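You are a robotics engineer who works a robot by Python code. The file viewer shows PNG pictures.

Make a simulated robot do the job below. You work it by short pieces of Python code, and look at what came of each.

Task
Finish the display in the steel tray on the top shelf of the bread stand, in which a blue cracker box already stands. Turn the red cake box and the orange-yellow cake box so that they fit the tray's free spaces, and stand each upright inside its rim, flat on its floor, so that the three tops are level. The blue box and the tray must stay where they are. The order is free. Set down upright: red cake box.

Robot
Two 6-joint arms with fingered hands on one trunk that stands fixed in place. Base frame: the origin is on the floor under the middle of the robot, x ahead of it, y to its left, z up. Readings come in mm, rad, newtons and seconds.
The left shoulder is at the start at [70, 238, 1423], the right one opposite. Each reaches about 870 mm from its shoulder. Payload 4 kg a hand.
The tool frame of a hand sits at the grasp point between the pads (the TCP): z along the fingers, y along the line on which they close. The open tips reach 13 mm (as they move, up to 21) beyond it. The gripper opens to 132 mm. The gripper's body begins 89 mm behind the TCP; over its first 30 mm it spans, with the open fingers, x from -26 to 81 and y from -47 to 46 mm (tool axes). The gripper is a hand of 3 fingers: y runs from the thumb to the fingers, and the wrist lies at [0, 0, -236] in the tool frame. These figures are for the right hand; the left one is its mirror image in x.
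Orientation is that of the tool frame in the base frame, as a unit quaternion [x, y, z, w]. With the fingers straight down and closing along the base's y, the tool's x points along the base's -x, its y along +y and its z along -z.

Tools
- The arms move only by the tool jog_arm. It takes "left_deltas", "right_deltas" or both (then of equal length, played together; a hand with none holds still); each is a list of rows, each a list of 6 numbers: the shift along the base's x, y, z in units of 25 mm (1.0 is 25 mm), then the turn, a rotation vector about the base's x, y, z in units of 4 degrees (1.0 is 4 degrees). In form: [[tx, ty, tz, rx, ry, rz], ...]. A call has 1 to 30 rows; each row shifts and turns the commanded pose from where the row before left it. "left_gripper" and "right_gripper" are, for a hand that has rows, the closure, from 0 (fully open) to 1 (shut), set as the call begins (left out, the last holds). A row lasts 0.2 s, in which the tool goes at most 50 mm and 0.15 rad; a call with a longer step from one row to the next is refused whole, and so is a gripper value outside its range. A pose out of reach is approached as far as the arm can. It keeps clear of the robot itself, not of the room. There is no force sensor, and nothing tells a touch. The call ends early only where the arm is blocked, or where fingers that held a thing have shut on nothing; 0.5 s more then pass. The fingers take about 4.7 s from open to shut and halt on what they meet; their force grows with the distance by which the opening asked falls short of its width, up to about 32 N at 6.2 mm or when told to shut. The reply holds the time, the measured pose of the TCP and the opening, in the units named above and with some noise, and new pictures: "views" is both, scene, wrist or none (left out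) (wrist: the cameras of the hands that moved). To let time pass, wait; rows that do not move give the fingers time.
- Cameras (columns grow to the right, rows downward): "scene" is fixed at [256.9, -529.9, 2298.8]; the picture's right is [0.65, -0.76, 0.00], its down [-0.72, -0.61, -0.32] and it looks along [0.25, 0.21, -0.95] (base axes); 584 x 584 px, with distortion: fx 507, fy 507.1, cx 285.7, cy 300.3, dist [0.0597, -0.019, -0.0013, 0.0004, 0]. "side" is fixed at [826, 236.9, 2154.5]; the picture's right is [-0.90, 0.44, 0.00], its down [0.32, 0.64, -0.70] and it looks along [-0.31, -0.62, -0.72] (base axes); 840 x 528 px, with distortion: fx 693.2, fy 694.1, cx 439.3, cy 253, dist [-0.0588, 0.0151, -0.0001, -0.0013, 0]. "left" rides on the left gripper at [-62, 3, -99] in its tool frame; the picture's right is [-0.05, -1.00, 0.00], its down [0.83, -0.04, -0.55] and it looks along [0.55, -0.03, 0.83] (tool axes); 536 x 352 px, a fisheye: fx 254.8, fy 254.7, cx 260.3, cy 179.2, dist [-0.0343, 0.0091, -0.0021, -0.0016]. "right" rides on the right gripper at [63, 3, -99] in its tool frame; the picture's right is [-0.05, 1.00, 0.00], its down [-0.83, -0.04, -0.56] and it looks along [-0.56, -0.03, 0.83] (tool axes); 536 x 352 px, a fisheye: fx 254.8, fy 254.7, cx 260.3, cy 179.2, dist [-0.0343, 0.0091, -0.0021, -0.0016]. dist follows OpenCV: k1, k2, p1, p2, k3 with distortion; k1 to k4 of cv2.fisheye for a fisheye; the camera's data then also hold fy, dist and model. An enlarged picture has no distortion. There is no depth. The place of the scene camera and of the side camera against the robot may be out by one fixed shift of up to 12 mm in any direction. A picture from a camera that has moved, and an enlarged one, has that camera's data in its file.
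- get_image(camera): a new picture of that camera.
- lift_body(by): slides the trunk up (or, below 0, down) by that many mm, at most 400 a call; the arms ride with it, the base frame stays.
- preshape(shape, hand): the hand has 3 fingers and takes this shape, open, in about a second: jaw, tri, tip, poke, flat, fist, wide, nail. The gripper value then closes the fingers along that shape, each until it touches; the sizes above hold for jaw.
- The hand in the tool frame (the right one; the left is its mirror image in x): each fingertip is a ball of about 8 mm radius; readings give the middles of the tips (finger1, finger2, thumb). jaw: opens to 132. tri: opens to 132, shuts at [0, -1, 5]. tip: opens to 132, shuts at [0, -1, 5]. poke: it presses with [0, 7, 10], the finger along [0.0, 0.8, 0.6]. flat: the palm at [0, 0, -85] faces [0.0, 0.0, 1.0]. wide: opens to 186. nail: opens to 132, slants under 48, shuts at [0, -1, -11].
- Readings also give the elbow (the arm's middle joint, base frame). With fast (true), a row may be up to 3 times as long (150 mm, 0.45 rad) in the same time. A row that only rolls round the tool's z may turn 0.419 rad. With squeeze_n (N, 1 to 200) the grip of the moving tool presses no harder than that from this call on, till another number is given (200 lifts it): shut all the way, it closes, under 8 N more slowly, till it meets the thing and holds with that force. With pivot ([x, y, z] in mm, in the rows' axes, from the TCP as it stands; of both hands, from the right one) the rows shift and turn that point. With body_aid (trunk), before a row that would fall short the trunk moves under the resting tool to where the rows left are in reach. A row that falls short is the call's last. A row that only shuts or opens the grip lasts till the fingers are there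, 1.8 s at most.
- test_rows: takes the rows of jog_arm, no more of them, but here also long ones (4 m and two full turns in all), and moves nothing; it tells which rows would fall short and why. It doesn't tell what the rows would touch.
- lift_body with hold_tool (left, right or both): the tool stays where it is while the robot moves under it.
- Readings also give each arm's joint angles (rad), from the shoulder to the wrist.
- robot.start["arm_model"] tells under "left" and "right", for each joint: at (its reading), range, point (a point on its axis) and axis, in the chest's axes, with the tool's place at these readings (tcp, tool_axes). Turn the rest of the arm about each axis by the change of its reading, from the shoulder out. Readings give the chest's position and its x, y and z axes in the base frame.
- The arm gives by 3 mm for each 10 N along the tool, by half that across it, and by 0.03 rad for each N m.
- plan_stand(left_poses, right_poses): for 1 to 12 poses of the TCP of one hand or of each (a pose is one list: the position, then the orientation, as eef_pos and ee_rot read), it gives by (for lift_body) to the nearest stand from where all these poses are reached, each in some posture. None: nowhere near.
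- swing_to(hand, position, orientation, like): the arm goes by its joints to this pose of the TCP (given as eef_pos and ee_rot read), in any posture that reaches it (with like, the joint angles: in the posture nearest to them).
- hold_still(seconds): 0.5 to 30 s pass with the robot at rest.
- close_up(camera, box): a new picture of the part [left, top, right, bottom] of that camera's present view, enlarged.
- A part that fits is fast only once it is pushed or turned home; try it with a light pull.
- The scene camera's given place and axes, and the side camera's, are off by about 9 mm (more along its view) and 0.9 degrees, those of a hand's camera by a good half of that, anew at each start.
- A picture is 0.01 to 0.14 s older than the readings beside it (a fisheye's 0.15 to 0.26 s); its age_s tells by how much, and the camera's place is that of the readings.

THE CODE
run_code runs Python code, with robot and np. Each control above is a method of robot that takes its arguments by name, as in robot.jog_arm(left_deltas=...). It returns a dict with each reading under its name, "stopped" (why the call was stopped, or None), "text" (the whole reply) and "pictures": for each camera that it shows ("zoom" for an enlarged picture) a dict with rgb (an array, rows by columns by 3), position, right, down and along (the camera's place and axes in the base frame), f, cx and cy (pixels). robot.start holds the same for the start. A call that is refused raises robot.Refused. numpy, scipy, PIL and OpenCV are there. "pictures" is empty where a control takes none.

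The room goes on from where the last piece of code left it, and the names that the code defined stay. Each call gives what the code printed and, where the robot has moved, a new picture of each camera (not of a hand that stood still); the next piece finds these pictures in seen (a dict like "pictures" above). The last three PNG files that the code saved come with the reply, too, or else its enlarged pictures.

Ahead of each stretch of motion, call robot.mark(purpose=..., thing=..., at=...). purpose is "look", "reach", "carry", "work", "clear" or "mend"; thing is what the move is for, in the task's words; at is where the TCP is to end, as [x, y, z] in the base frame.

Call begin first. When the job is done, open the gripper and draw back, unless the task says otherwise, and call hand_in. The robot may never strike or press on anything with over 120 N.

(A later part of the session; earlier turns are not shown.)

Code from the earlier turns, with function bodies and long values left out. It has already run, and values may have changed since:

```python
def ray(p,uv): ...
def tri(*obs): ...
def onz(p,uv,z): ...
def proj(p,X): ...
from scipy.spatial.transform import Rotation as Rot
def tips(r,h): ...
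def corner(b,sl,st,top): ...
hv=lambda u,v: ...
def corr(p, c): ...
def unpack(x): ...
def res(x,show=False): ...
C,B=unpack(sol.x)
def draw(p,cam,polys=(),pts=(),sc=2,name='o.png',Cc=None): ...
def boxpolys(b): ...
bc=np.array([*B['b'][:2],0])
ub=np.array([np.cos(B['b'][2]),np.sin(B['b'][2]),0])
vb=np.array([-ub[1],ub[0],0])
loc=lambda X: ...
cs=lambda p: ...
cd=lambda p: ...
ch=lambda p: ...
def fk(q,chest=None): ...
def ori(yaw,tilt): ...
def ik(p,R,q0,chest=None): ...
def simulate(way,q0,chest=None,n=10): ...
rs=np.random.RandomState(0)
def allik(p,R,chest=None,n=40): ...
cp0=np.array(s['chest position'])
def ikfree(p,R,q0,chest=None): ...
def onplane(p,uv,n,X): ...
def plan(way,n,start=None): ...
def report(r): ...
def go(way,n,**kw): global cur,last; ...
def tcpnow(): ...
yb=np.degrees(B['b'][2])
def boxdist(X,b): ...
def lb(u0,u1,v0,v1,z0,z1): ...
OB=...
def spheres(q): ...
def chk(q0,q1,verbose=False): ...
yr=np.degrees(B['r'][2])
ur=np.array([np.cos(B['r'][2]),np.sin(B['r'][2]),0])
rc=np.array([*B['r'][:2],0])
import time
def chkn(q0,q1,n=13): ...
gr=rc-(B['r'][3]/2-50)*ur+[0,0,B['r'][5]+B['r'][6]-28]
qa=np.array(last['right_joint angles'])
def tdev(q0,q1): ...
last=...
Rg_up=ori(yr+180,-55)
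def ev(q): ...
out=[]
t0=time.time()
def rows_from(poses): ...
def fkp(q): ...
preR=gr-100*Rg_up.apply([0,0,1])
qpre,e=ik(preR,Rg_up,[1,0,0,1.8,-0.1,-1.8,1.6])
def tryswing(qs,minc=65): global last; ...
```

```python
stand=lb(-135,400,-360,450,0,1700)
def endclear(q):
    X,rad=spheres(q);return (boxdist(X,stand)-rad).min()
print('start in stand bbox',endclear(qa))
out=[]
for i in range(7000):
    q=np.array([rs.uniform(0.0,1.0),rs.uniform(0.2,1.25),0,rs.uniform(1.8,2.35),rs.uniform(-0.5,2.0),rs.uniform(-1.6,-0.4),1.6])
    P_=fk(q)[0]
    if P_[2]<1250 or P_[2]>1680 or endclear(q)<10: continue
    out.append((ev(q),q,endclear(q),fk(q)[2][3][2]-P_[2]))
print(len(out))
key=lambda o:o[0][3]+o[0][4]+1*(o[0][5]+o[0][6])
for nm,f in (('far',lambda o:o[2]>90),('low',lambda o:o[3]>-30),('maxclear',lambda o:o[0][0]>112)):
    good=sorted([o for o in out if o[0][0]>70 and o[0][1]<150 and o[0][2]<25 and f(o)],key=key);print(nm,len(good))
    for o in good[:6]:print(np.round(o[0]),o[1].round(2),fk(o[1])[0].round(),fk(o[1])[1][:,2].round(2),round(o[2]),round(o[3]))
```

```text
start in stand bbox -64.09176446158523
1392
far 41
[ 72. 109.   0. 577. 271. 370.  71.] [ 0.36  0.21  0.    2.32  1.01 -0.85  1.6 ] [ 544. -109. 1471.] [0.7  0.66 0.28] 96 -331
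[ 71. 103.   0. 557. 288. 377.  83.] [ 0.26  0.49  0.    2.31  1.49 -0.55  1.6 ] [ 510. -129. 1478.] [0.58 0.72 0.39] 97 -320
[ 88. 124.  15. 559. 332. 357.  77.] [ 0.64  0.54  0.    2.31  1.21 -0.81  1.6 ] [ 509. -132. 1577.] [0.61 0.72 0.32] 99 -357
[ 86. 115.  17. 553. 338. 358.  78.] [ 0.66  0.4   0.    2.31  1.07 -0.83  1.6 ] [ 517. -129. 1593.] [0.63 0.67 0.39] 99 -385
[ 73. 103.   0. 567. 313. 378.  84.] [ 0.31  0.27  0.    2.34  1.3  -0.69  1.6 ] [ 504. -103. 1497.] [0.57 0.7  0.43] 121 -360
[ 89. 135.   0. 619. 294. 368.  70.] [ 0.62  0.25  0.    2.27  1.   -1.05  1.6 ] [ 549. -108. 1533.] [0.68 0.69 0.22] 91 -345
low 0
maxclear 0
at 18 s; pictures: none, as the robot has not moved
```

```python
robot.mark(purpose='reach',thing='red cake box',at=gr.tolist())
ok=tryswing([[0.5,0.45,0,2.3,1.0,-0.85,1.6]])
if not ok:
    out=[]
    for i in range(6000):
        q=np.array([rs.uniform(0.0,1.1),rs.uniform(0.9,1.3),0,rs.uniform(1.8,2.35),rs.uniform(-2.6,-0.8),rs.uniform(0.5,1.9),-0.8])
        P_=fk(q)[0]
        if P_[2]<1250 or P_[2]>1680: continue
        if len(out)<1500: out.append((ev(q),q,endclear(q),fk(q)[2][3][2]-P_[2]))
    for nm,f in (('any',lambda o:True),('low',lambda o:o[3]>-30),('maxclear',lambda o:o[0][0]>112)):
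        good=sorted([o for o in out if o[0][0]>60 and o[0][1]<150 and o[0][2]<25 and f(o)],key=key);print(nm,len(good))
        for o in good[:5]:print(np.round(o[0]),o[1].round(2),fk(o[1])[0].round(),fk(o[1])[1][:,2].round(2),round(o[2]),round(o[3]))
```

```text
[ 0.5   0.45  0.    2.3   1.   -0.85  1.6 ] [ 554. -146. 1510.] [ 85. 121.   0. 563.]
refused it found no way there; nothing moved
any 135
[ 61.  43.  23. 176. 314.  32.  22.] [ 1.02  1.25  0.    2.06 -1.62  1.69 -0.8 ] [ 478. -374. 1530.] [ 0.79  0.22 -0.58] -26 -133
[ 64.  34.  24. 184. 299.  51.  46.] [ 0.99  1.22  0.    1.84 -1.36  1.51 -0.8 ] [ 503. -358. 1549.] [ 0.7   0.54 -0.46] -41 -162
[ 67.  54.  24. 185. 335.  37.  23.] [ 0.79  1.27  0.    2.   -2.29  1.44 -0.8 ] [ 559. -516. 1536.] [ 0.9  -0.3  -0.33] -167 -157
[ 80.  38.  20. 190. 306.  50.  41.] [ 1.02  1.19  0.    1.86 -1.62  1.38 -0.8 ] [ 539. -389. 1587.] [ 0.87  0.37 -0.32] -79 -201
[ 69.  34.   6. 170. 340.  42.  41.] [ 1.02  1.28  0.    1.91 -1.25  1.8  -0.8 ] [ 433. -359. 1508.] [ 0.53  0.47 -0.7 ] 3 -107
low 1
[ 60.  53.   0. 384. 449.  68.  71.] [ 0.62  1.29  0.    2.34 -0.86  1.71 -0.8 ] [ 296. -222. 1363.] [-0.09  0.56 -0.82] 83 7
maxclear 0
at 18 s; pictures: scene, side
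```

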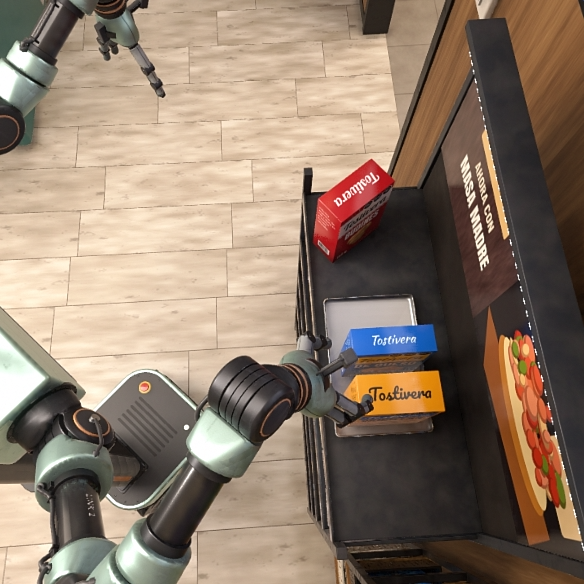

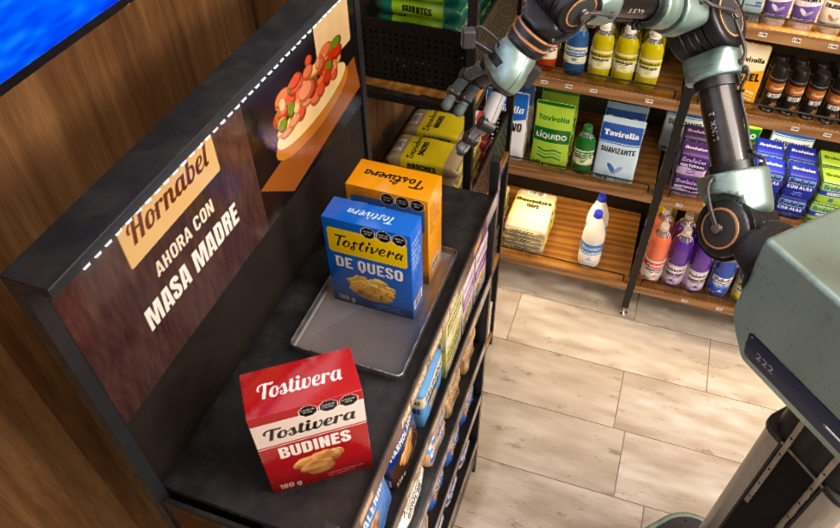

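```python
robot.mark(purpose='reach',thing='red cake box',at=gr.tolist())
ok=tryswing([[0.62,0.9,0,2.2,-1.5,0.7,-0.8],[0.8,1.1,0,2.15,-1.6,1.2,-0.8],[0.85,1.25,0,2.1,-1.6,1.55,-0.8]],60)
```

```text
[ 0.62  0.9   0.    2.2  -1.5   0.7  -0.8 ] [ 516. -177. 1561.] [ 20. 107.  85. 418.]
[ 0.8   1.1   0.    2.15 -1.6   1.2  -0.8 ] [ 523. -254. 1522.] [ 31.  69.  38. 312.]
[ 0.85  1.25  0.    2.1  -1.6   1.55 -0.8 ] [ 499. -343. 1480.] [ 33.  49.   9. 223.]
at 18 s; pictures: none, as the robot has not moved
```

```python
robot.mark(purpose='reach',thing='red cake box',at=gr.tolist())
ok=tryswing([[0.95,1.1,0,1.98,-1.6,1.1,-0.8],[1.02,1.19,0,1.9,-1.62,1.38,-0.8]],60)
```

```text
[ 0.95  1.1   0.    1.98 -1.6   1.1  -0.8 ] [ 543. -307. 1617.] [ 75.  57.  25. 272.]
refused it found no way there; nothing moved
[ 1.02  1.19  0.    1.9  -1.62  1.38 -0.8 ] [ 532. -377. 1591.] [ 79.  39.  22. 196.]
refused it found no way there; nothing moved
at 18 s; pictures: scene, side
```

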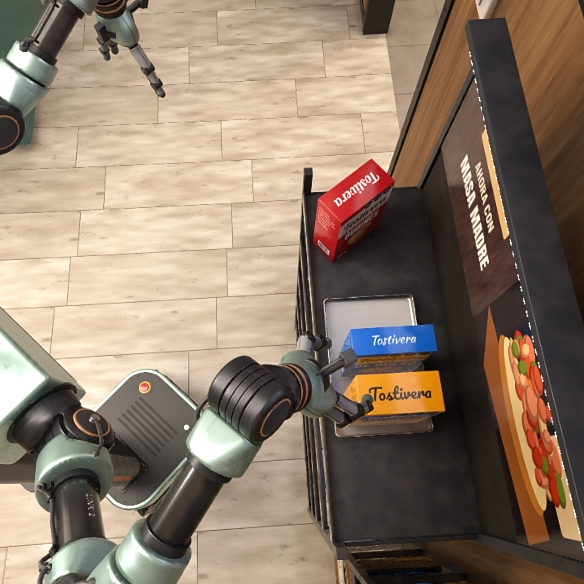

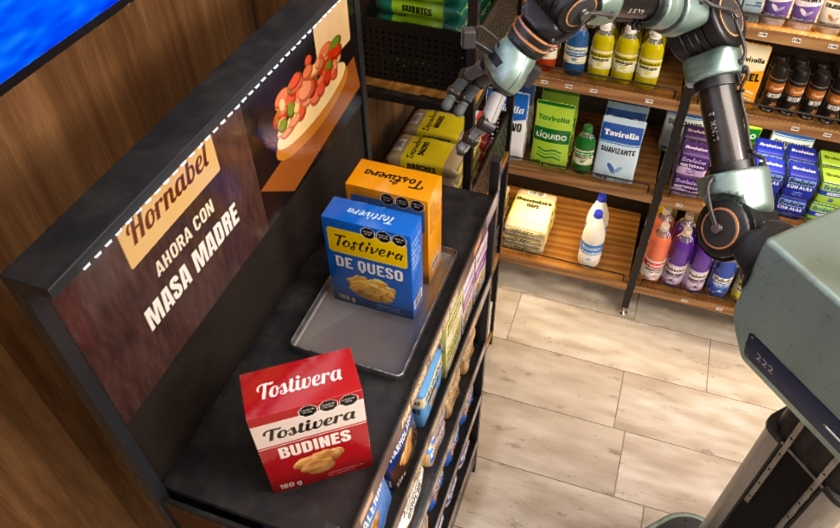

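```python
from scipy.optimize import minimize, differential_evolution
def cost_full(x,want=20):
    q=np.array([x[0],x[1],0,x[2],x[3],x[4],1.8]);c,dv,sk,ln=chkn(qa,q,9);P_,R_,pts=fk(q)
    return ln+np.linalg.norm(P_-preR)+1.5*np.degrees((Rot.from_matrix(R_)*Rg_up.inv()).magnitude())+10*max(0,65-c)+10*max(0,dv-170)+10*max(0,sk-25)+10*max(0,want-(pts[3][2]-P_[2]))
t0=time.time();cands=[]
for want in (-40,25):
    so=minimize(cost_full,[0.2,1.25,2.25,1.3,-0.9],args=(want,),method='Nelder-Mead',bounds=[(-0.6,1.0),(0.6,1.3),(1.7,2.42),(-0.5,2.5),(-1.8,-0.35)],options=dict(maxfev=500))
    x=so.x;q=np.array([x[0],x[1],0,x[2],x[3],x[4],1.8]);cands.append(q)
    print(want,round(so.fun),q.round(2),np.round(ev(q)),fk(q)[0].round(),fk(q)[1][:,2].round(2),fk(q)[2][3].round(),chk(qa,q))
print(time.time()-t0)
```

```text
-40 643 [-0.05  1.3   0.    2.42  0.08 -0.6   1.8 ] [ 68.  98.   0. 408. 182. 282.  75.] [ 559. -278. 1376.] [ 0.97  0.25 -0.03] [  97. -546. 1336.] clear 56 blue t=0.2 dev 99 sink 0 len 410
25 716 [-0.12  1.3   0.    2.32  0.44 -0.43  1.8 ] [ 65. 117.   0. 457. 196. 300.  61.] [ 561. -271. 1310.] [ 0.91  0.38 -0.19] [  90. -546. 1335.] clear 60 blue t=0.15 dev 120 sink 0 len 459
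3.6198360919952393
at 18 s; pictures: none, as the robot has not moved
```

```python
robot.mark(purpose='reach',thing='red cake box',at=gr.tolist())
ok=tryswing([[0.0,1.15,0,2.36,0.35,-0.6,1.7],[-0.12,1.2,0,2.34,0.5,-0.5,1.8]],52)
```

```text
[ 0.    1.15  0.    2.36  0.35 -0.6   1.7 ] [ 571. -280. 1354.] [ 61. 123.   0. 447.]
time_s: 24.8
left_eef_pos: [658.8, 236.3, 1441.3]
left_ee_rot: [0.0, 1.0, 0.001, -0.001]
left_width: 131.8
left_shape: jaw
left_fingertips: [[-11.9, 74.7, 4.5], [11.7, 73.6, 4.9], [-0.3, -75.2, 3.8]]
left_joint angles: [1.957, 0.0, 0.0, 0.056, 0.0, -2.012, 1.571]
left_elbow: [357.0, 239.5, 1571.8]
right_eef_pos: [569.5, -281.0, 1353.9]
right_ee_rot: [0.645, 0.36, 0.657, 0.152]
right_width: 82.8
right_shape: jaw
right_fingertips: [[12.8, 48.6, 4.9], [-11.7, 48.2, 5.1], [0.2, -50.8, 4.3]]
right_joint angles: [-0.332, 1.963, 0.0, 2.374, 2.625, 0.693, -0.023]
right_elbow: [138.5, -535.7, 1529.2]
trunk travel left (down, up): [-869.0, 71.0]
chest position: [3.9, -1.4, 1423.5]
chest axes: [[1.0, 0.0, -0.0028], [0.0, 1.0, 0.0011], [0.0028, -0.0011, 1.0]]
at 25 s; pictures: scene, right, side
```

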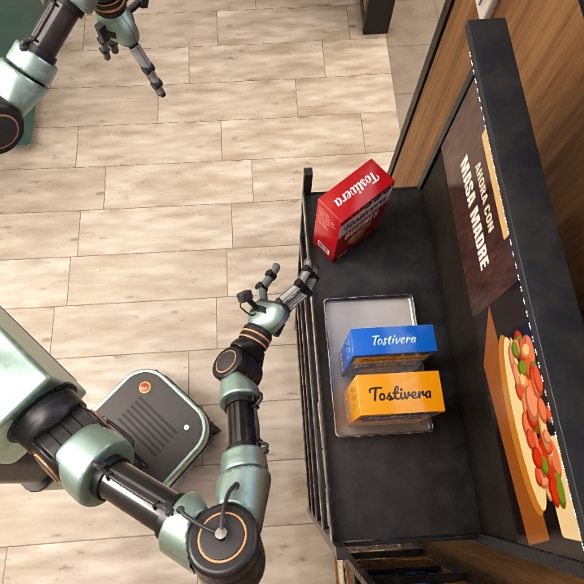

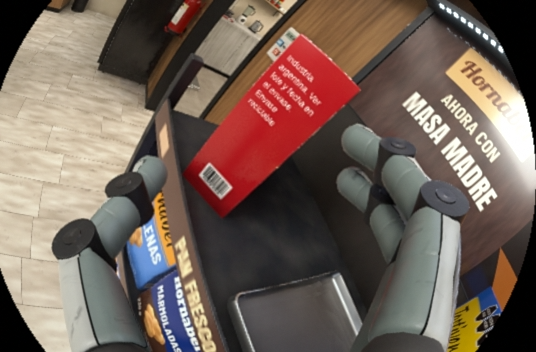

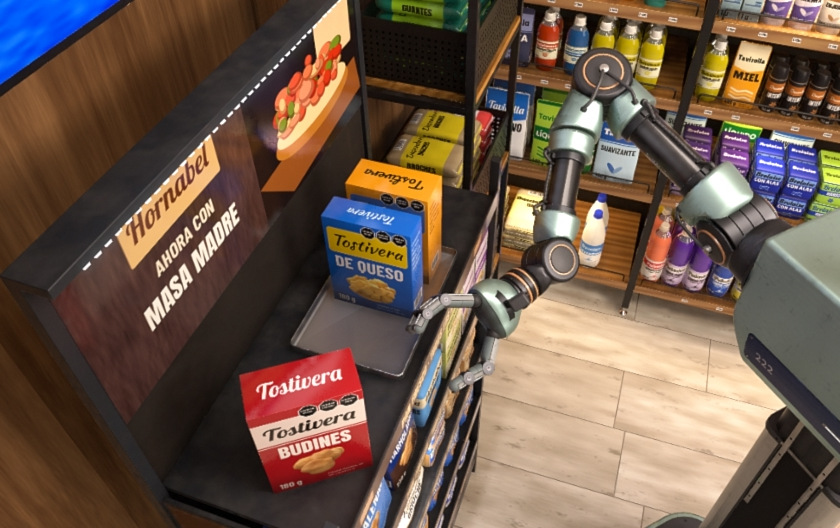

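```python
qa_old=qa.copy()
for q in ([1.02,1.19,0,1.9,-1.62,1.38,-0.8],[0.95,1.1,0,1.98,-1.6,1.1,-0.8],[0.42,1.05,0,2.16,-0.19,-0.54,0.75],[0.42,0.9,0,2.24,0.2,-0.55,1.4],[0.42,0.6,0,2.26,0.2,-0.62,1.4],[0.0,1.15,0,2.36,0.35,-0.6,1.7]):
    P_,R_=fkp(np.array(q));print('pose',P_.round())
    for qq in allik(P_,R_,n=25):
        pts=fk(qq)[2];print('   ',qq.round(2),'elbow z',pts[3][2].round(),'wrist z',pts[5][2].round(),chk(qa_old,qq))
qa=np.array(last['right_joint angles'])
```

```text
pose [ 532. -377. 1591.]
    [ 1.02  1.19  0.    1.9  -1.62  1.38 -0.8 ] elbow z 1387.0 wrist z 1664.0 clear 79 orange t=0.55 dev 39 sink 22 len 196
    [ 0.49  1.95  0.    1.9   2.22 -0.66  2.09] elbow z 1543.0 wrist z 1664.0 clear 117 orange t=0.05 dev 193 sink 0 len 640
    [ 1.02  1.19  0.    1.9   1.52 -1.38  2.34] elbow z 1387.0 wrist z 1664.0 clear 85 rack t=0.95 dev 261 sink 0 len 776
    [ 0.49  1.95  0.    1.9  -0.93  0.66 -1.05] elbow z 1543.0 wrist z 1664.0 clear 101 blue t=0.55 dev 21 sink 5 len 172
pose [ 543. -307. 1617.]
    [ 0.36  2.04  0.    1.98 -0.25  0.31 -1.64] elbow z 1570.0 wrist z 1634.0 clear 103 blue t=0.3 dev 36 sink 9 len 249
    [ 0.95  1.1   0.    1.98  1.54 -1.1   2.34] elbow z 1363.0 wrist z 1634.0 clear 87 rack t=0.9 dev 217 sink 0 len 695
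    [ 0.95  1.1   0.    1.98 -1.6   1.1  -0.8 ] elbow z 1363.0 wrist z 1634.0 clear 75 blue t=0.5 dev 57 sink 25 len 271
pose [ 591. -384. 1592.]
    [ 0.42  1.05  0.    2.16 -0.19 -0.54  0.75] elbow z 1290.0 wrist z 1472.0 clear 79 blue t=0.2 dev 77 sink 20 len 358
    [-0.11  2.09  0.    2.16  2.49  1.05 -1.05] elbow z 1579.0 wrist z 1472.0 clear 87 blue t=1.0 dev 277 sink 49 len 734
pose [ 592. -314. 1555.]
    [ 0.42  0.9   0.    2.24  0.2  -0.55  1.4 ] elbow z 1254.0 wrist z 1460.0 clear 79 blue t=0.2 dev 81 sink 19 len 388
    [-0.18  2.24  0.    2.24 -0.67 -1.04 -2.97] elbow z 1614.0 wrist z 1460.0 clear 82 blue t=1.0 dev 29 sink 17 len 312
pose [ 600. -285. 1530.]
    [-0.35  2.54  0.    2.26 -0.54 -1.33 -2.53] elbow z 1662.0 wrist z 1435.0 clear 104 blue t=1.0 dev 31 sink 0 len 340
    [-0.35  2.54  0.    2.26  2.6   1.33  0.61] elbow z 1662.0 wrist z 1435.0 clear 104 blue t=1.0 dev 268 sink 35 len 754
    [ 0.42  0.6   0.    2.26  0.2  -0.62  1.4 ] elbow z 1194.0 wrist z 1435.0 clear 72 blue t=0.15 dev 86 sink 1 len 412
pose [ 571. -280. 1354.]
    [ 0.    1.15  0.    2.36  0.35 -0.6   1.7 ] elbow z 1293.0 wrist z 1375.0 clear 62 blue t=0.15 dev 123 sink 0 len 447
    [ 0.    1.15  0.    2.36 -2.79  0.6  -1.44] elbow z 1293.0 wrist z 1375.0 clear -28 blue t=0.5 dev 121 sink 12 len 440
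    [-0.35  1.99  0.    2.36  2.6   0.7   0.02] elbow z 1537.0 wrist z 1375.0 clear 84 shelf t=1.0 dev 249 sink 0 len 726
at 25 s; pictures: none, as the robot has not moved
```

```python
wrap=lambda a:(a+np.pi)%(2*np.pi)-np.pi
res_=[]
for q2p in (1.85,1.95):
 for q4 in (2.25,2.35,2.43):
  for q6p in (-0.4,-0.55,-0.7):
   for q1p in (-0.4,-0.5,-0.6,-0.7):
    qt=np.array([q1p,q2p,0,q4,0,q6p,np.pi]);P_,R_=fkp(qt)
    q,e=ik(P_,R_,[q1p+0.25,np.pi-q2p,0,q4,0.7,q6p-0.1,1.9])
    if e>0.5: continue
    pts=fk(q)[2];X,rad=spheres(q)
    res_.append((q,qt))
    print(len(res_)-1,q.round(2),P_.round(),R_.apply([0,0,1]).round(2),'x',R_.apply([1,0,0]).round(2),'elb-tcp',round(pts[3][2]-P_[2]),'wr',round(pts[5][2]-P_[2]),'low',round((X[:,2]-rad).min()-P_[2]),chk(qa,q))
```

```text
143 low -25 clear 79 shelf t=1.0 dev 96 sink 0 len 323
27 [-0.49  1.29  0.    2.43  0.77 -0.64  2.06] [ 430. -233. 1120.] [ 0.61  0.43 -0.67] x [0.62 0.28 0.74] elb-tcp 212 wr 159 low -27 clear 88 shelf t=0.0 dev 94 sink 0 len 353
28 [-0.19  1.29  0.    2.43  0.57 -0.72  2.21] [ 520. -265. 1243.] [ 0.84  0.29 -0.45] x [0.37 0.28 0.89] elb-tcp 89 wr 106 low -19 clear 20 shelf t=1.0 dev 117 sink 1 len 303
29 [-0.29  1.29  0.    2.43  0.57 -0.72  2.21] [ 499. -265. 1199.] [ 0.8   0.29 -0.53] x [0.46 0.28 0.84] elb-tcp 132 wr 125 low -18 clear 33 shelf t=1.0 dev 116 sink 0 len 324
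30 [-0.39  1.29  0.    2.43  0.57 -0.72  2.21] [ 475. -265. 1157.] [ 0.74  0.29 -0.61] x [0.54 0.28 0.79] elb-tcp 173 wr 143 low -20 clear 50 shelf t=1.0 dev 114 sink 0 len 348
31 [-0.49  1.29  0.    2.43  0.57 -0.72  2.21] [ 446. -265. 1118.] [ 0.67  0.29 -0.68] x [0.62 0.28 0.74] elb-tcp 213 wr 160 low -22 clear 68 shelf t=1.0 dev 112 sink 0 len 375
32 [-0.19  1.29  0.    2.43  0.4  -0.82  2.33] [ 531. -298. 1248.] [ 0.89  0.15 -0.42] x [0.37 0.28 0.89] elb-tcp 83 wr 100 low -23 clear -7 shelf t=1.0 dev 137 sink 9 len 338
33 [-0.29  1.29  0.    2.43  0.4  -0.82  2.33] [ 511. -298. 1203.] [ 0.85  0.15 -0.51] x [0.46 0.28 0.84] elb-tcp 127 wr 121 low -22 clear 4 shelf t=1.0 dev 135 sink 3 len 356
34 [-0.39  1.29  0.    2.43  0.4  -0.82  2.33] [ 487. -298. 1160.] [ 0.79  0.15 -0.59] x [0.54 0.28 0.79] elb-tcp 170 wr 140 low -20 clear 20 shelf t=1.0 dev 132 sink 0 len 378
35 [-0.49  1.29  0.    2.43  0.4  -0.82  2.33] [ 459. -298. 1120.] [ 0.73  0.15 -0.67] x [0.62 0.28 0.74] elb-tcp 211 wr 158 low -19 clear 39 shelf t=1.0 dev 129 sink 0 len 402
36 [-0.04  1.19  0.    2.25  0.8  -0.77  1.81] [ 563. -312. 1248.] [ 0.85  0.26 -0.47] x [0.36 0.37 0.86] elb-tcp 56 wr 111 low -24 clear -18 shelf t=1.0 dev 90 sink 0 len 259
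37 [-0.14  1.19  0.    2.25  0.8  -0.77  1.81] [ 543. -312. 1200.] [ 0.79  0.26 -0.55] x [0.45 0.37 0.82] elb-tcp 102 wr 130 low -23 clear -30 shelf t=1.0 dev 94 sink 0 len 282
38 [-0.24  1.19  0.    2.25  0.8  -0.77  1.81] [ 518. -312. 1154.] [ 0.74  0.26 -0.63] x [0.52 0.37 0.77] elb-tcp 147 wr 148 low -21 clear -13 shelf t=1.0 dev 94 sink 0 len 310
39 [-0.34  1.19  0.    2.25  0.8  -0.77  1.81] [ 489. -312. 1110.] [ 0.67  0.26 -0.7 ] x [0.6  0.37 0.71] elb-tcp 191 wr 165 low -19 clear 6 shelf t=1.0 dev 93 sink 0 len 342
40 [-0.04  1.19  0.    2.25  0.6  -0.81  1.96] [ 574. -344. 1257.] [ 0.89  0.12 -0.43] x [0.36 0.37 0.86] elb-tcp 47 wr 102 low -28 clear -5 shelf t=1.0 dev 92 sink 0 len 291
41 [-0.14  1.19  0.    2.25  0.6  -0.81  1.96] [ 555. -344. 1208.] [ 0.85  0.12 -0.52] x [0.45 0.37 0.82] elb-tcp 94 wr 122 low -27 clear -55 shelf t=1.0 dev 102 sink 0 len 311
42 [-0.24  1.19  0.    2.25  0.6  -0.81  1.96] [ 531. -344. 1160.] [ 0.79  0.12 -0.6 ] x [0.52 0.37 0.77] elb-tcp 141 wr 142 low -26 clear -43 shelf t=1.0 dev 105 sink 0 len 336
43 [-0.34  1.19  0.    2.25  0.6  -0.81  1.96] [ 503. -344. 1116.] [ 0.73  0.12 -0.68] x [0.6  0.37 0.71] elb-tcp 186 wr 160 low -24 clear -24 shelf t=1.0 dev 106 sink 0 len 365
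44 [-0.04  1.19  0.    2.25  0.42 -0.88  2.08] [ 581. -377. 1268.] [ 0.92 -0.02 -0.38] x [0.36 0.37 0.86] elb-tcp 35 wr 90 low -31 clear -12 shelf t=1.0 dev 94 sink 5 len 326
45 [-0.14  1.19  0.    2.25  0.42 -0.88  2.08] [ 563. -377. 1218.] [ 0.88 -0.02 -0.47] x [0.45 0.37 0.82] elb-tcp 84 wr 112 low -31 clear -41 shelf t=0.95 dev 108 sink 1 len 344
46 [-0.24  1.19  0.    2.25  0.42 -0.88  2.08] [ 540. -377. 1170.] [ 0.83 -0.02 -0.56] x [0.52 0.37 0.77] elb-tcp 131 wr 132 low -30 clear -69 shelf t=1.0 dev 115 sink 0 len 365
47 [-0.34  1.19  0.    2.25  0.42 -0.88  2.08] [ 513. -377. 1124.] [ 0.77 -0.02 -0.64] x [0.6  0.37 0.71] elb-tcp 177 wr 151 low -29 clear -51 shelf t=1.0 dev 118 sink 0 len 391
48 [-0.08  1.19  0.    2.35  0.83 -0.78  1.83] [ 532. -267. 1242.] [ 0.8   0.34 -0.49] x [0.36 0.37 0.86] elb-tcp 61 wr 115 low -22 clear 9 shelf t=1.0 dev 104 sink 0 len 266
49 [-0.18  1.19  0.    2.35  0.83 -0.78  1.83] [ 511. -267. 1197.] [ 0.75  0.34 -0.57] x [0.45 0.37 0.82] elb-tcp 105 wr 134 low -20 clear 22 shelf t=1.0 dev 103 sink 0 len 290
50 [-0.28  1.19  0.    2.35  0.83 -0.78  1.83] [ 486. -267. 1154.] [ 0.69  0.34 -0.64] x [0.52 0.37 0.77] elb-tcp 147 wr 151 low -18 clear 38 shelf t=1.0 dev 100 sink 0 len 317
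51 [-0.38  1.19  0.    2.35  0.83 -0.78  1.83] [ 457. -267. 1114.] [ 0.62  0.34 -0.7 ] x [0.6  0.37 0.71] elb-tcp 188 wr 166 low -21 clear 56 shelf t=1.0 dev 97 sink 0 len 348
52 [-0.08  1.19  0.    2.35  0.64 -0.83  1.97] [ 546. -299. 1249.] [ 0.86  0.21 -0.46] x [0.36 0.37 0.86] elb-tcp 54 wr 108 low -26 clear -15 shelf t=1.0 dev 117 sink 0 len 295
53 [-0.18  1.19  0.    2.35  0.64 -0.83  1.97] [ 526. -299. 1203.] [ 0.81  0.21 -0.54] x [0.45 0.37 0.82] elb-tcp 99 wr 128 low -24 clear -8 shelf t=1.0 dev 117 sink 0 len 315
54 [-0.28  1.19  0.    2.35  0.64 -0.83  1.97] [ 502. -299. 1158.] [ 0.76  0.21 -0.62] x [0.52 0.37 0.77] elb-tcp 143 wr 146 low -22 clear 8 shelf t=1.0 dev 115 sink 0 len 340
55 [-0.38  1.19  0.    2.35  0.64 -0.83  1.97] [ 473. -299. 1117.] [ 0.69  0.21 -0.69] x [0.6  0.37 0.71] elb-tcp 186 wr 163 low -21 clear 27 shelf t=1.0 dev 113 sink 0 len 368
56 [-0.08  1.19  0.    2.35  0.46 -0.89  2.09] [ 556. -331. 1259.] [ 0.91  0.07 -0.42] x [0.36 0.37 0.86] elb-tcp 44 wr 98 low -29 clear -5 shelf t=0.9 dev 124 sink 6 len 327
57 [-0.18  1.19  0.    2.35  0.46 -0.89  2.09] [ 537. -331. 1212.] [ 0.86  0.07 -0.5 ] x [0.45 0.37 0.82] elb-tcp 90 wr 119 low -28 clear -34 shelf t=1.0 dev 128 sink 1 len 345
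58 [-0.28  1.19  0.    2.35  0.46 -0.89  2.09] [ 514. -331. 1166.] [ 0.81  0.07 -0.59] x [0.52 0.37 0.77] elb-tcp 135 wr 139 low -27 clear -20 shelf t=1.0 dev 129 sink 0 len 367
59 [-0.38  1.19  0.    2.35  0.46 -0.89  2.09] [ 486. -331. 1123.] [ 0.74  0.07 -0.66] x [0.6  0.37 0.71] elb-tcp 179 wr 157 low -26 clear -2 shelf t=1.0 dev 127 sink 0 len 392
60 [-0.11  1.19  0.    2.43  0.85 -0.79  1.85] [ 504. -234. 1239.] [ 0.76  0.41 -0.5 ] x [0.36 0.37 0.86] elb-tcp 63 wr 118 low -20 clear 50 shelf t=1.0 dev 99 sink 0 len 276
61 [-0.21  1.19  0.    2.43  0.85 -0.79  1.85] [ 483. -234. 1197.] [ 0.71  0.41 -0.57] x [0.45 0.37 0.82] elb-tcp 104 wr 136 low -18 clear 63 shelf t=1.0 dev 100 sink 0 len 299
62 [-0.31  1.19  0.    2.43  0.85 -0.79  1.85] [ 458. -234. 1157.] [ 0.65  0.41 -0.64] x [0.52 0.37 0.77] elb-tcp 145 wr 152 low -21 clear 79 shelf t=1.0 dev 98 sink 0 len 326
63 [-0.41  1.19  0.    2.43  0.85 -0.79  1.85] [ 430. -234. 1119.] [ 0.58  0.41 -0.7 ] x [0.6  0.37 0.71] elb-tcp 183 wr 166 low -24 clear 88 shelf t=0.0 dev 96 sink 0 len 356
64 [-0.11  1.19  0.    2.43  0.66 -0.84  1.98] [ 521. -264. 1245.] [ 0.83  0.28 -0.47] x [0.36 0.37 0.86] elb-tcp 57 wr 112 low -24 clear 20 shelf t=1.0 dev 118 sink 0 len 301
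65 [-0.21  1.19  0.    2.43  0.66 -0.84  1.98] [ 501. -264. 1201.] [ 0.78  0.28 -0.56] x [0.45 0.37 0.82] elb-tcp 100 wr 131 low -22 clear 33 shelf t=1.0 dev 117 sink 0 len 321
66 [-0.31  1.19  0.    2.43  0.66 -0.84  1.98] [ 476. -264. 1159.] [ 0.72  0.28 -0.63] x [0.52 0.37 0.77] elb-tcp 142 wr 149 low -20 clear 49 shelf t=1.0 dev 115 sink 0 len 345
67 [-0.41  1.19  0.    2.43  0.66 -0.84  1.98] [ 448. -264. 1120.] [ 0.66  0.28 -0.7 ] x [0.6  0.37 0.71] elb-tcp 183 wr 165 low -18 clear 68 shelf t=1.0 dev 113 sink 0 len 373
68 [-0.11  1.19  0.    2.43  0.49 -0.91  2.09] [ 533. -296. 1254.] [ 0.89  0.15 -0.44] x [0.36 0.37 0.86] elb-tcp 49 wr 104 low -27 clear -8 shelf t=1.0 dev 136 sink 6 len 331
69 [-0.21  1.19  0.    2.43  0.49 -0.91  2.09] [ 514. -296. 1208.] [ 0.84  0.15 -0.52] x [0.45 0.37 0.82] elb-tcp 93 wr 124 low -26 clear 4 shelf t=1.0 dev 134 sink 1 len 349
70 [-0.31  1.19  0.    2.43  0.49 -0.91  2.09] [ 490. -296. 1165.] [ 0.78  0.15 -0.61] x [0.52 0.37 0.77] elb-tcp 136 wr 143 low -25 clear 19 shelf t=1.0 dev 132 sink 0 len 370
71 [-0.41  1.19  0.    2.43  0.49 -0.91  2.09] [ 462. -296. 1125.] [ 0.72  0.15 -0.68] x [0.6  0.37 0.71] elb-tcp 178 wr 161 low -23 clear 38 shelf t=1.0 dev 129 sink 0 len 395
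at 25 s; pictures: none, as the robot has not moved
```

```python
_fk=fk;CH=[cp0+[0,0,65]]
def fk(q,chest=None): return _fk(q,CH[0] if chest is None else chest)
Pn,Rn=np.array(last['right_eef_pos']),Rot.from_quat(last['right_ee_rot'])
q65,e=ik(Pn,Rn,qa);print(q65,e)
def mk(q1p,q2p,q4,q6p):
    qt=np.array([q1p,q2p,0,q4,0,q6p,np.pi]);P_,R_=fkp(qt)
    return ik(P_,R_,[q1p+0.25,np.pi-q2p,0,q4,0.7,q6p-0.1,1.9])[0]
for a in [(q1p,q2p,q4,q6p) for q2p in (1.9,) for q4 in (2.38,2.42) for q6p in (-0.3,-0.4) for q1p in (-0.3,-0.36,-0.42,-0.5,-0.6)]:
    q=mk(*a);P_,R_,pts=fk(q);print(a,q.round(2),P_.round(),'elb-tcp',round(pts[3][2]-P_[2]),chk(q65,q))
for tl_ in (45,48,52,55):
    q=np.array([1,0,0,1.5,-0.1,-1.6,1.6])
    for w in ([*gr[:2],1387,yr+180],[*(bc+100*vb-20*ub)[:2],1425,yb+180],[*(bc+100*vb-20*ub)[:2],1390,yb+180]):
        q,e=ikfree(np.array(w[:3]),ori(w[3],-tl_),q);print(tl_,q.round(2),end=' ')
    print()
```

```text
[-0.651  2.173  0.     2.299  2.367  0.966  0.29 ] 3.6370142068398126e-13
(-0.3, 1.9, 2.38, -0.3) [-0.03  1.24  0.    2.38  0.95 -0.68  1.82] [ 525. -235. 1347.] elb-tcp 37 clear 84 shelf t=0.0 dev 53 sink 2 len 180
(-0.36, 1.9, 2.38, -0.3) [-0.09  1.24  0.    2.38  0.95 -0.68  1.82] [ 516. -235. 1320.] elb-tcp 62 clear 68 shelf t=1.0 dev 55 sink 0 len 187
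(-0.42, 1.9, 2.38, -0.3) [-0.15  1.24  0.    2.38  0.95 -0.68  1.82] [ 505. -235. 1294.] elb-tcp 88 clear 57 shelf t=1.0 dev 61 sink 0 len 198
(-0.5, 1.9, 2.38, -0.3) [-0.23  1.24  0.    2.38  0.95 -0.68  1.82] [ 488. -235. 1260.] elb-tcp 121 clear 59 shelf t=1.0 dev 68 sink 0 len 216
(-0.6, 1.9, 2.38, -0.3) [-0.33  1.24  0.    2.38  0.95 -0.68  1.82] [ 463. -235. 1219.] elb-tcp 161 clear 73 shelf t=1.0 dev 70 sink 0 len 245
(-0.3, 1.9, 2.38, -0.4) [-0.03  1.24  0.    2.38  0.81 -0.71  1.94] [ 537. -255. 1351.] elb-tcp 33 clear 84 shelf t=0.0 dev 74 sink 7 len 204
(-0.36, 1.9, 2.38, -0.4) [-0.09  1.24  0.    2.38  0.81 -0.71  1.94] [ 528. -255. 1323.] elb-tcp 60 clear 60 shelf t=1.0 dev 75 sink 2 len 210
(-0.42, 1.9, 2.38, -0.4) [-0.15  1.24  0.    2.38  0.81 -0.71  1.94] [ 517. -255. 1296.] elb-tcp 86 clear 41 shelf t=1.0 dev 78 sink 0 len 219
(-0.5, 1.9, 2.38, -0.4) [-0.23  1.24  0.    2.38  0.81 -0.71  1.94] [ 500. -255. 1261.] elb-tcp 120 clear 41 shelf t=1.0 dev 83 sink 0 len 236
(-0.6, 1.9, 2.38, -0.4) [-0.33  1.24  0.    2.38  0.81 -0.71  1.94] [ 476. -255. 1219.] elb-tcp 162 clear 53 shelf t=1.0 dev 85 sink 0 len 261
(-0.3, 1.9, 2.42, -0.3) [-0.04  1.24  0.    2.42  0.96 -0.68  1.83] [ 511. -218. 1346.] elb-tcp 38 clear 84 shelf t=0.0 dev 45 sink 2 len 187
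(-0.36, 1.9, 2.42, -0.3) [-0.1   1.24  0.    2.42  0.96 -0.68  1.83] [ 501. -218. 1320.] elb-tcp 63 clear 83 shelf t=1.0 dev 47 sink 0 len 194
(-0.42, 1.9, 2.42, -0.3) [-0.16  1.24  0.    2.42  0.96 -0.68  1.83] [ 491. -218. 1294.] elb-tcp 87 clear 77 shelf t=1.0 dev 54 sink 0 len 205
(-0.5, 1.9, 2.42, -0.3) [-0.24  1.24  0.    2.42  0.96 -0.68  1.83] [ 474. -218. 1261.] elb-tcp 120 clear 80 shelf t=1.0 dev 62 sink 0 len 223
(-0.6, 1.9, 2.42, -0.3) [-0.34  1.24  0.    2.42  0.96 -0.68  1.83] [ 449. -218. 1222.] elb-tcp 159 clear 84 shelf t=0.0 dev 66 sink 0 len 251
(-0.3, 1.9, 2.42, -0.4) [-0.04  1.24  0.    2.42  0.82 -0.71  1.94] [ 524. -238. 1349.] elb-tcp 35 clear 84 shelf t=0.0 dev 66 sink 7 len 208
(-0.36, 1.9, 2.42, -0.4) [-0.1   1.24  0.    2.42  0.82 -0.71  1.94] [ 514. -238. 1322.] elb-tcp 60 clear 70 shelf t=1.0 dev 66 sink 3 len 215
(-0.42, 1.9, 2.42, -0.4) [-0.16  1.24  0.    2.42  0.82 -0.71  1.94] [ 504. -238. 1296.] elb-tcp 86 clear 58 shelf t=1.0 dev 69 sink 0 len 224
(-0.5, 1.9, 2.42, -0.4) [-0.24  1.24  0.    2.42  0.82 -0.71  1.94] [ 487. -238. 1262.] elb-tcp 119 clear 61 shelf t=1.0 dev 77 sink 0 len 241
(-0.6, 1.9, 2.42, -0.4) [-0.34  1.24  0.    2.42  0.82 -0.71  1.94] [ 462. -238. 1221.] elb-tcp 160 clear 73 shelf t=1.0 dev 80 sink 0 len 266
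45 [ 0.96  0.04  0.    1.48 -0.07 -1.67  1.66] 45 [ 0.92  0.28  0.    1.76 -0.28 -2.01  1.98] 45 [ 0.82  0.29  0.    1.79 -0.26 -1.96  2.03] 
48 [ 0.92  0.04  0.    1.53 -0.07 -1.62  1.66] 48 [ 0.88  0.27  0.    1.8  -0.31 -1.97  1.98] 48 [ 0.79  0.28  0.    1.82 -0.29 -1.92  2.02] 
52 [ 0.87  0.03  0.    1.59 -0.08 -1.56  1.66] 52 [ 0.83  0.26  0.    1.84 -0.35 -1.91  1.97] 52 [ 0.74  0.27  0.    1.87 -0.34 -1.86  2.02] 
55 [ 0.83  0.03  0.    1.63 -0.09 -1.51  1.67] 55 [ 0.8   0.25  0.    1.88 -0.39 -1.86  1.97] 55 [ 0.71  0.25  0.    1.9  -0.38 -1.81  2.02]
at 25 s; pictures: none, as the robot has not moved
```

```python
robot.mark(purpose='reach',thing='red cake box',at=gr.tolist())
last=robot.lift_body(by=65,hold_tool='right');print(last['text'])
CH[0]=np.array(last['chest position'])
if last['stopped'] is None and CH[0][2]>1480:
    ok=tryswing([mk(-0.3,1.9,2.38,-0.4),mk(-0.36,1.9,2.38,-0.35),mk(-0.42,1.9,2.39,-0.3),mk(-0.5,1.9,2.39,-0.3)],55)
```

```text
time_s: 26.5
left_eef_pos: [659.9, 237.1, 1506.8]
left_ee_rot: [0.0, 1.0, 0.001, 0.0]
left_width: 131.8
left_shape: jaw
left_fingertips: [[-11.9, 74.7, 4.5], [11.7, 73.6, 4.9], [-0.3, -75.2, 3.8]]
left_joint angles: [1.944, 0.0, 0.0, 0.084, -0.002, -2.025, 1.571]
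left_elbow: [355.5, 237.6, 1633.4]
right_eef_pos: [569.7, -281.0, 1353.8]
right_ee_rot: [0.645, 0.359, 0.657, 0.153]
right_width: 82.8
right_shape: jaw
right_fingertips: [[12.8, 48.6, 4.9], [-11.7, 48.2, 5.1], [0.2, -50.8, 4.3]]
right_joint angles: [-0.646, 2.178, 0.0, 2.314, 2.381, 0.976, 0.278]
right_elbow: [202.9, -502.9, 1616.7]
trunk travel left (down, up): [-934.0, 6.0]
chest position: [4.5, -0.1, 1487.1]
chest axes: [[1.0, 0.0, -0.0031], [0.0, 1.0, 0.0008], [0.0031, -0.0008, 1.0]]
[-0.031  1.242  0.     2.38   0.806 -0.71   1.937] [ 537. -254. 1350.] [ 84.  78.   6. 208.]
time_s: 29.6
left_eef_pos: [659.6, 235.7, 1506.8]
left_ee_rot: [0.0, 1.0, 0.001, 0.0]
left_width: 131.8
left_shape: jaw
left_fingertips: [[-11.9, 74.7, 4.5], [11.7, 73.6, 4.9], [-0.3, -75.2, 3.8]]
left_joint angles: [1.943, 0.0, 0.0, 0.087, 0.0, -2.026, 1.571]
left_elbow: [359.7, 238.1, 1630.6]
right_eef_pos: [537.2, -254.8, 1349.3]
right_ee_rot: [0.797, 0.249, 0.545, -0.068]
right_width: 82.8
right_shape: jaw
right_fingertips: [[12.8, 48.6, 4.9], [-11.7, 48.2, 5.1], [0.2, -50.8, 4.3]]
right_joint angles: [-0.04, 1.274, 0.0, 2.391, 0.792, -0.691, 1.977]
right_elbow: [96.4, -547.3, 1392.6]
trunk travel left (down, up): [-934.0, 6.0]
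chest position: [4.1, -0.1, 1486.7]
chest axes: [[1.0, 0.0, -0.0028], [0.0, 1.0, 0.0008], [0.0028, -0.0008, 1.0]]
at 30 s; pictures: scene, right, left, side
```

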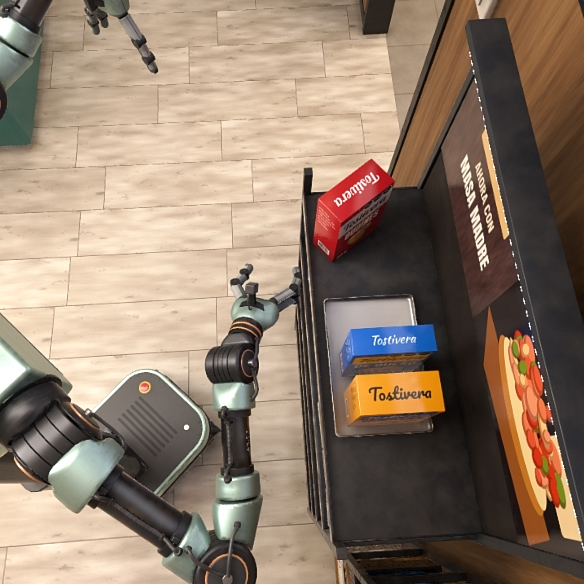

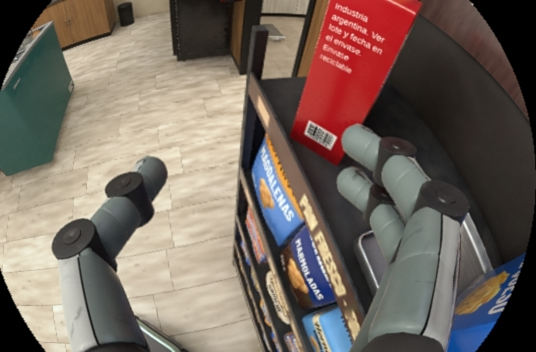

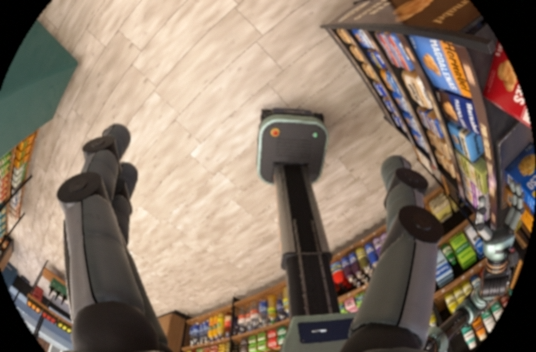

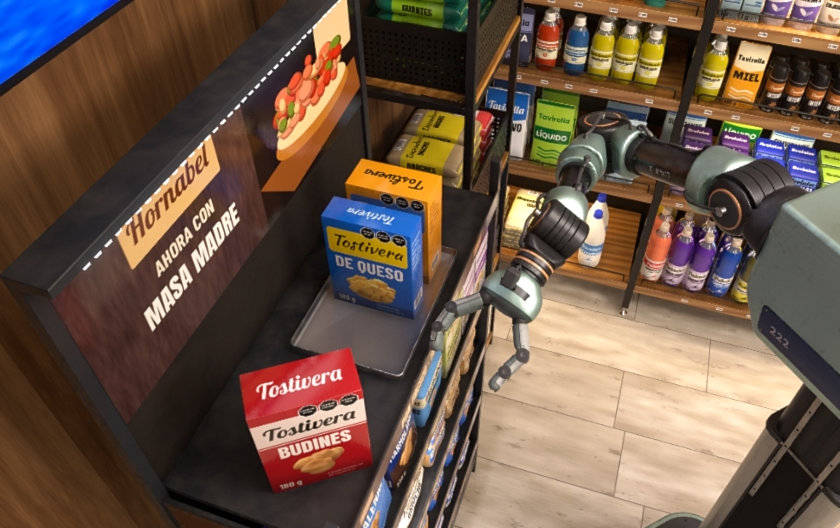

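```python
Pn,Rn=np.array(last['right_eef_pos']),Rot.from_quat(last['right_ee_rot'])
T=lambda *a:Pn+Rn.apply(a)
pl=[[T(12,34,20),T(12,34,-58),T(12,0,-58)],[T(0,0,-58),T(0,-34,-58),T(0,-34,20)],[T(12,70,20),T(12,70,-70)],[T(0,-70,20),T(0,-70,-70)]]
S2=robot.close_up(camera='scene',box=[220,250,310,340])['pictures']['zoom'];draw(S2,'scene',pl,tips(last,'right'),sc=2,name='o1.png')
S1=robot.close_up(camera='side',box=[420,280,550,400])['pictures']['zoom'];draw(S1,'side',pl,tips(last,'right'),sc=2,name='o2.png')
```

```text
at 30 s; pictures: o1.png, o2.png
```

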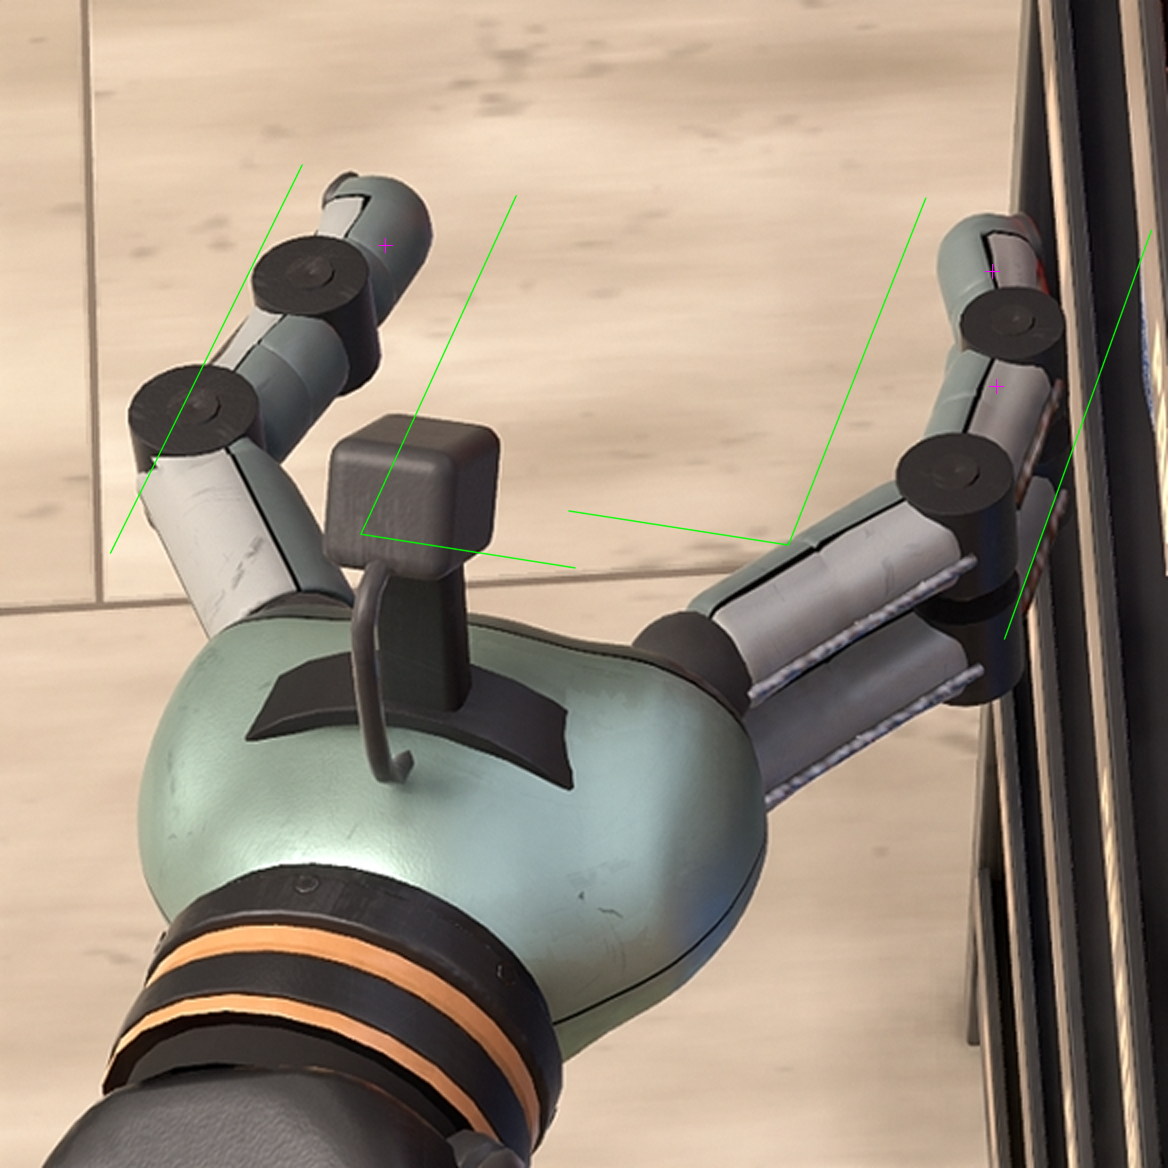

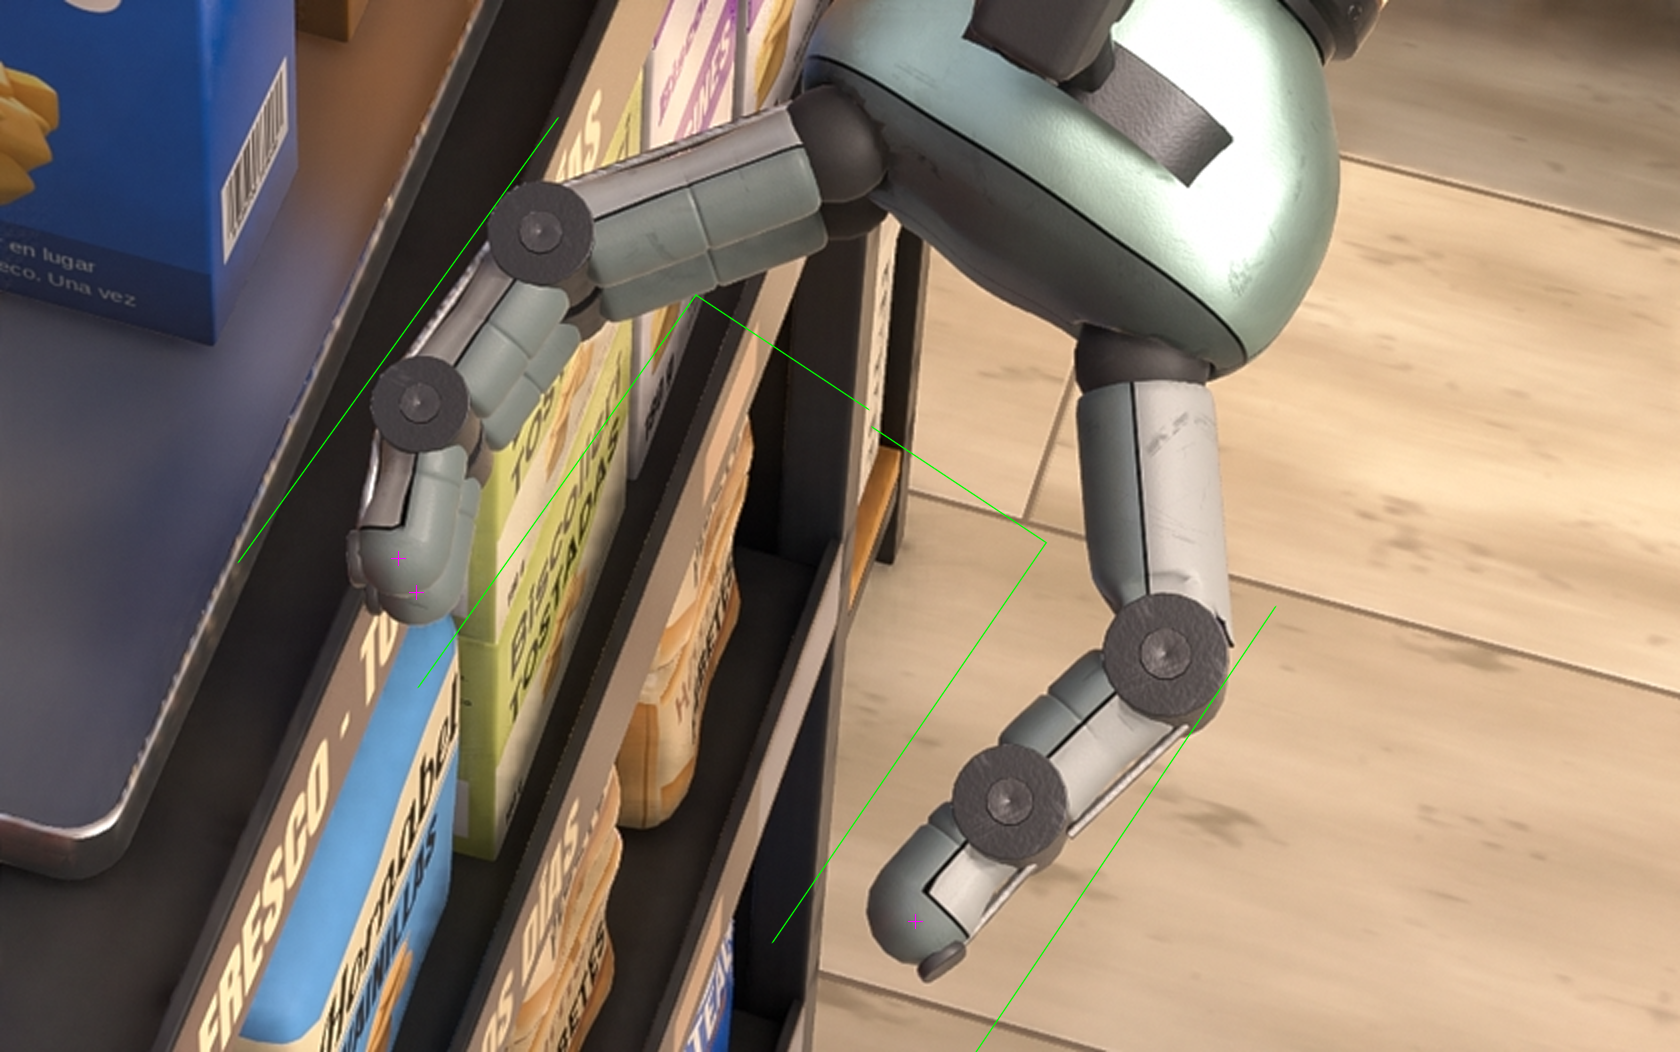

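```python
TL=-52
gr=rc-(B['r'][3]/2-53)*ur+[0,0,B['r'][5]+B['r'][6]-30];Rg=ori(yr+180,TL)
pre=gr-78*ur+[0,0,14]
n=16;t_=np.linspace(0,1,n+1);sm=lambda t:0.25*t+0.75*(3*t**2-2*t**3)
ctrl=pre-70*ur+[0,0,-5]
rv=(Rg*Rn.inv()).as_rotvec()
ps=[((1-u)**2*Pn+2*u*(1-u)*ctrl+u*u*pre,Rot.from_rotvec(rv*sm(min(1,tt/0.9)))*Rn) for tt,u in zip(t_,sm(t_))]
q=np.array(last['right_joint angles']);okp=True
for P_,R_ in ps:
    q,e=ik(P_,R_,q);X,rad=spheres(q);m=min(((boxdist(X,b)-rad).min(),k) for k,b in OB.items());print(P_.round(),q.round(2),round(e,1),round(m[0]),m[1]);okp&=e<1 and m[0]>15
rows=rows_from(ps);t=robot.test_rows(right_deltas=rows);print(t['text'])
if okp and t['text'].startswith('every row'):
    robot.mark(purpose='reach',thing='red cake box',at=gr.tolist())
    last=robot.jog_arm(right_deltas=rows,right_gripper=0.22);cur=np.array([*pre,yr+180,TL]);report(last)
    G=robot.get_image(camera='right')['pictures']['right'];draw(G,'hand',boxpolys(B['r']),tips(last,'right'),sc=2,name='o1.png')
    S2=robot.close_up(camera='scene',box=[270,145,410,285])['pictures']['zoom'];draw(S2,'scene',boxpolys(B['r']),tips(last,'right'),sc=1,name='o2.png')
```

```text
[ 537. -255. 1349.] [-0.04  1.26  0.    2.38  0.81 -0.7   1.94] 0.0 84 shelf
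[ 540. -255. 1351.] [ 0.01  1.17  0.    2.38  0.83 -0.79  1.89] 0.0 85 shelf
[ 545. -255. 1355.] [ 0.08  1.05  0.    2.37  0.82 -0.92  1.84] 0.0 87 shelf
[ 551. -255. 1359.] [ 0.15  0.92  0.    2.37  0.79 -1.07  1.8 ] 0.0 90 shelf
[ 559. -255. 1364.] [ 0.23  0.78  0.    2.36  0.73 -1.22  1.77] 0.0 89 red
[ 568. -255. 1370.] [ 0.3   0.64  0.    2.34  0.66 -1.37  1.74] 0.0 82 red
[ 578. -256. 1375.] [ 0.38  0.51  0.    2.32  0.56 -1.5   1.71] 0.0 75 red
[ 589. -257. 1380.] [ 0.45  0.39  0.    2.28  0.45 -1.61  1.68] 0.0 67 red
[ 600. -257. 1384.] [ 0.51  0.28  0.    2.24  0.33 -1.69  1.65] 0.0 60 red
[ 611. -258. 1388.] [ 0.56  0.2   0.    2.19  0.22 -1.74  1.63] 0.0 52 red
[ 622. -259. 1392.] [ 0.61  0.13  0.    2.14  0.12 -1.77  1.61] 0.0 44 red
[ 632. -261. 1394.] [ 0.65  0.08  0.    2.09  0.03 -1.79  1.61] 0.0 37 red
[ 642. -262. 1396.] [ 0.69  0.04  0.    2.04 -0.03 -1.79  1.62] 0.0 31 red
[ 651. -263. 1398.] [ 0.72  0.02  0.    1.99 -0.08 -1.79  1.63] 0.0 25 red
[ 658. -264. 1399.] [ 0.74  0.    0.    1.95 -0.11 -1.79  1.63] 0.0 20 red
[ 663. -265. 1399.] [ 0.76  0.    0.    1.93 -0.12 -1.78  1.64] 0.0 17 red
[ 667. -265. 1400.] [ 0.76  0.01  0.    1.91 -0.11 -1.77  1.64] 0.0 15 red
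every row is in reach
right fingertips at the last pose, as now bent (base frame): [[670.0, -315.0, 1406.0], [656.0, -313.0, 1388.0], [677.0, -215.0, 1397.0]]
at 30 s; pictures: scene, side
```

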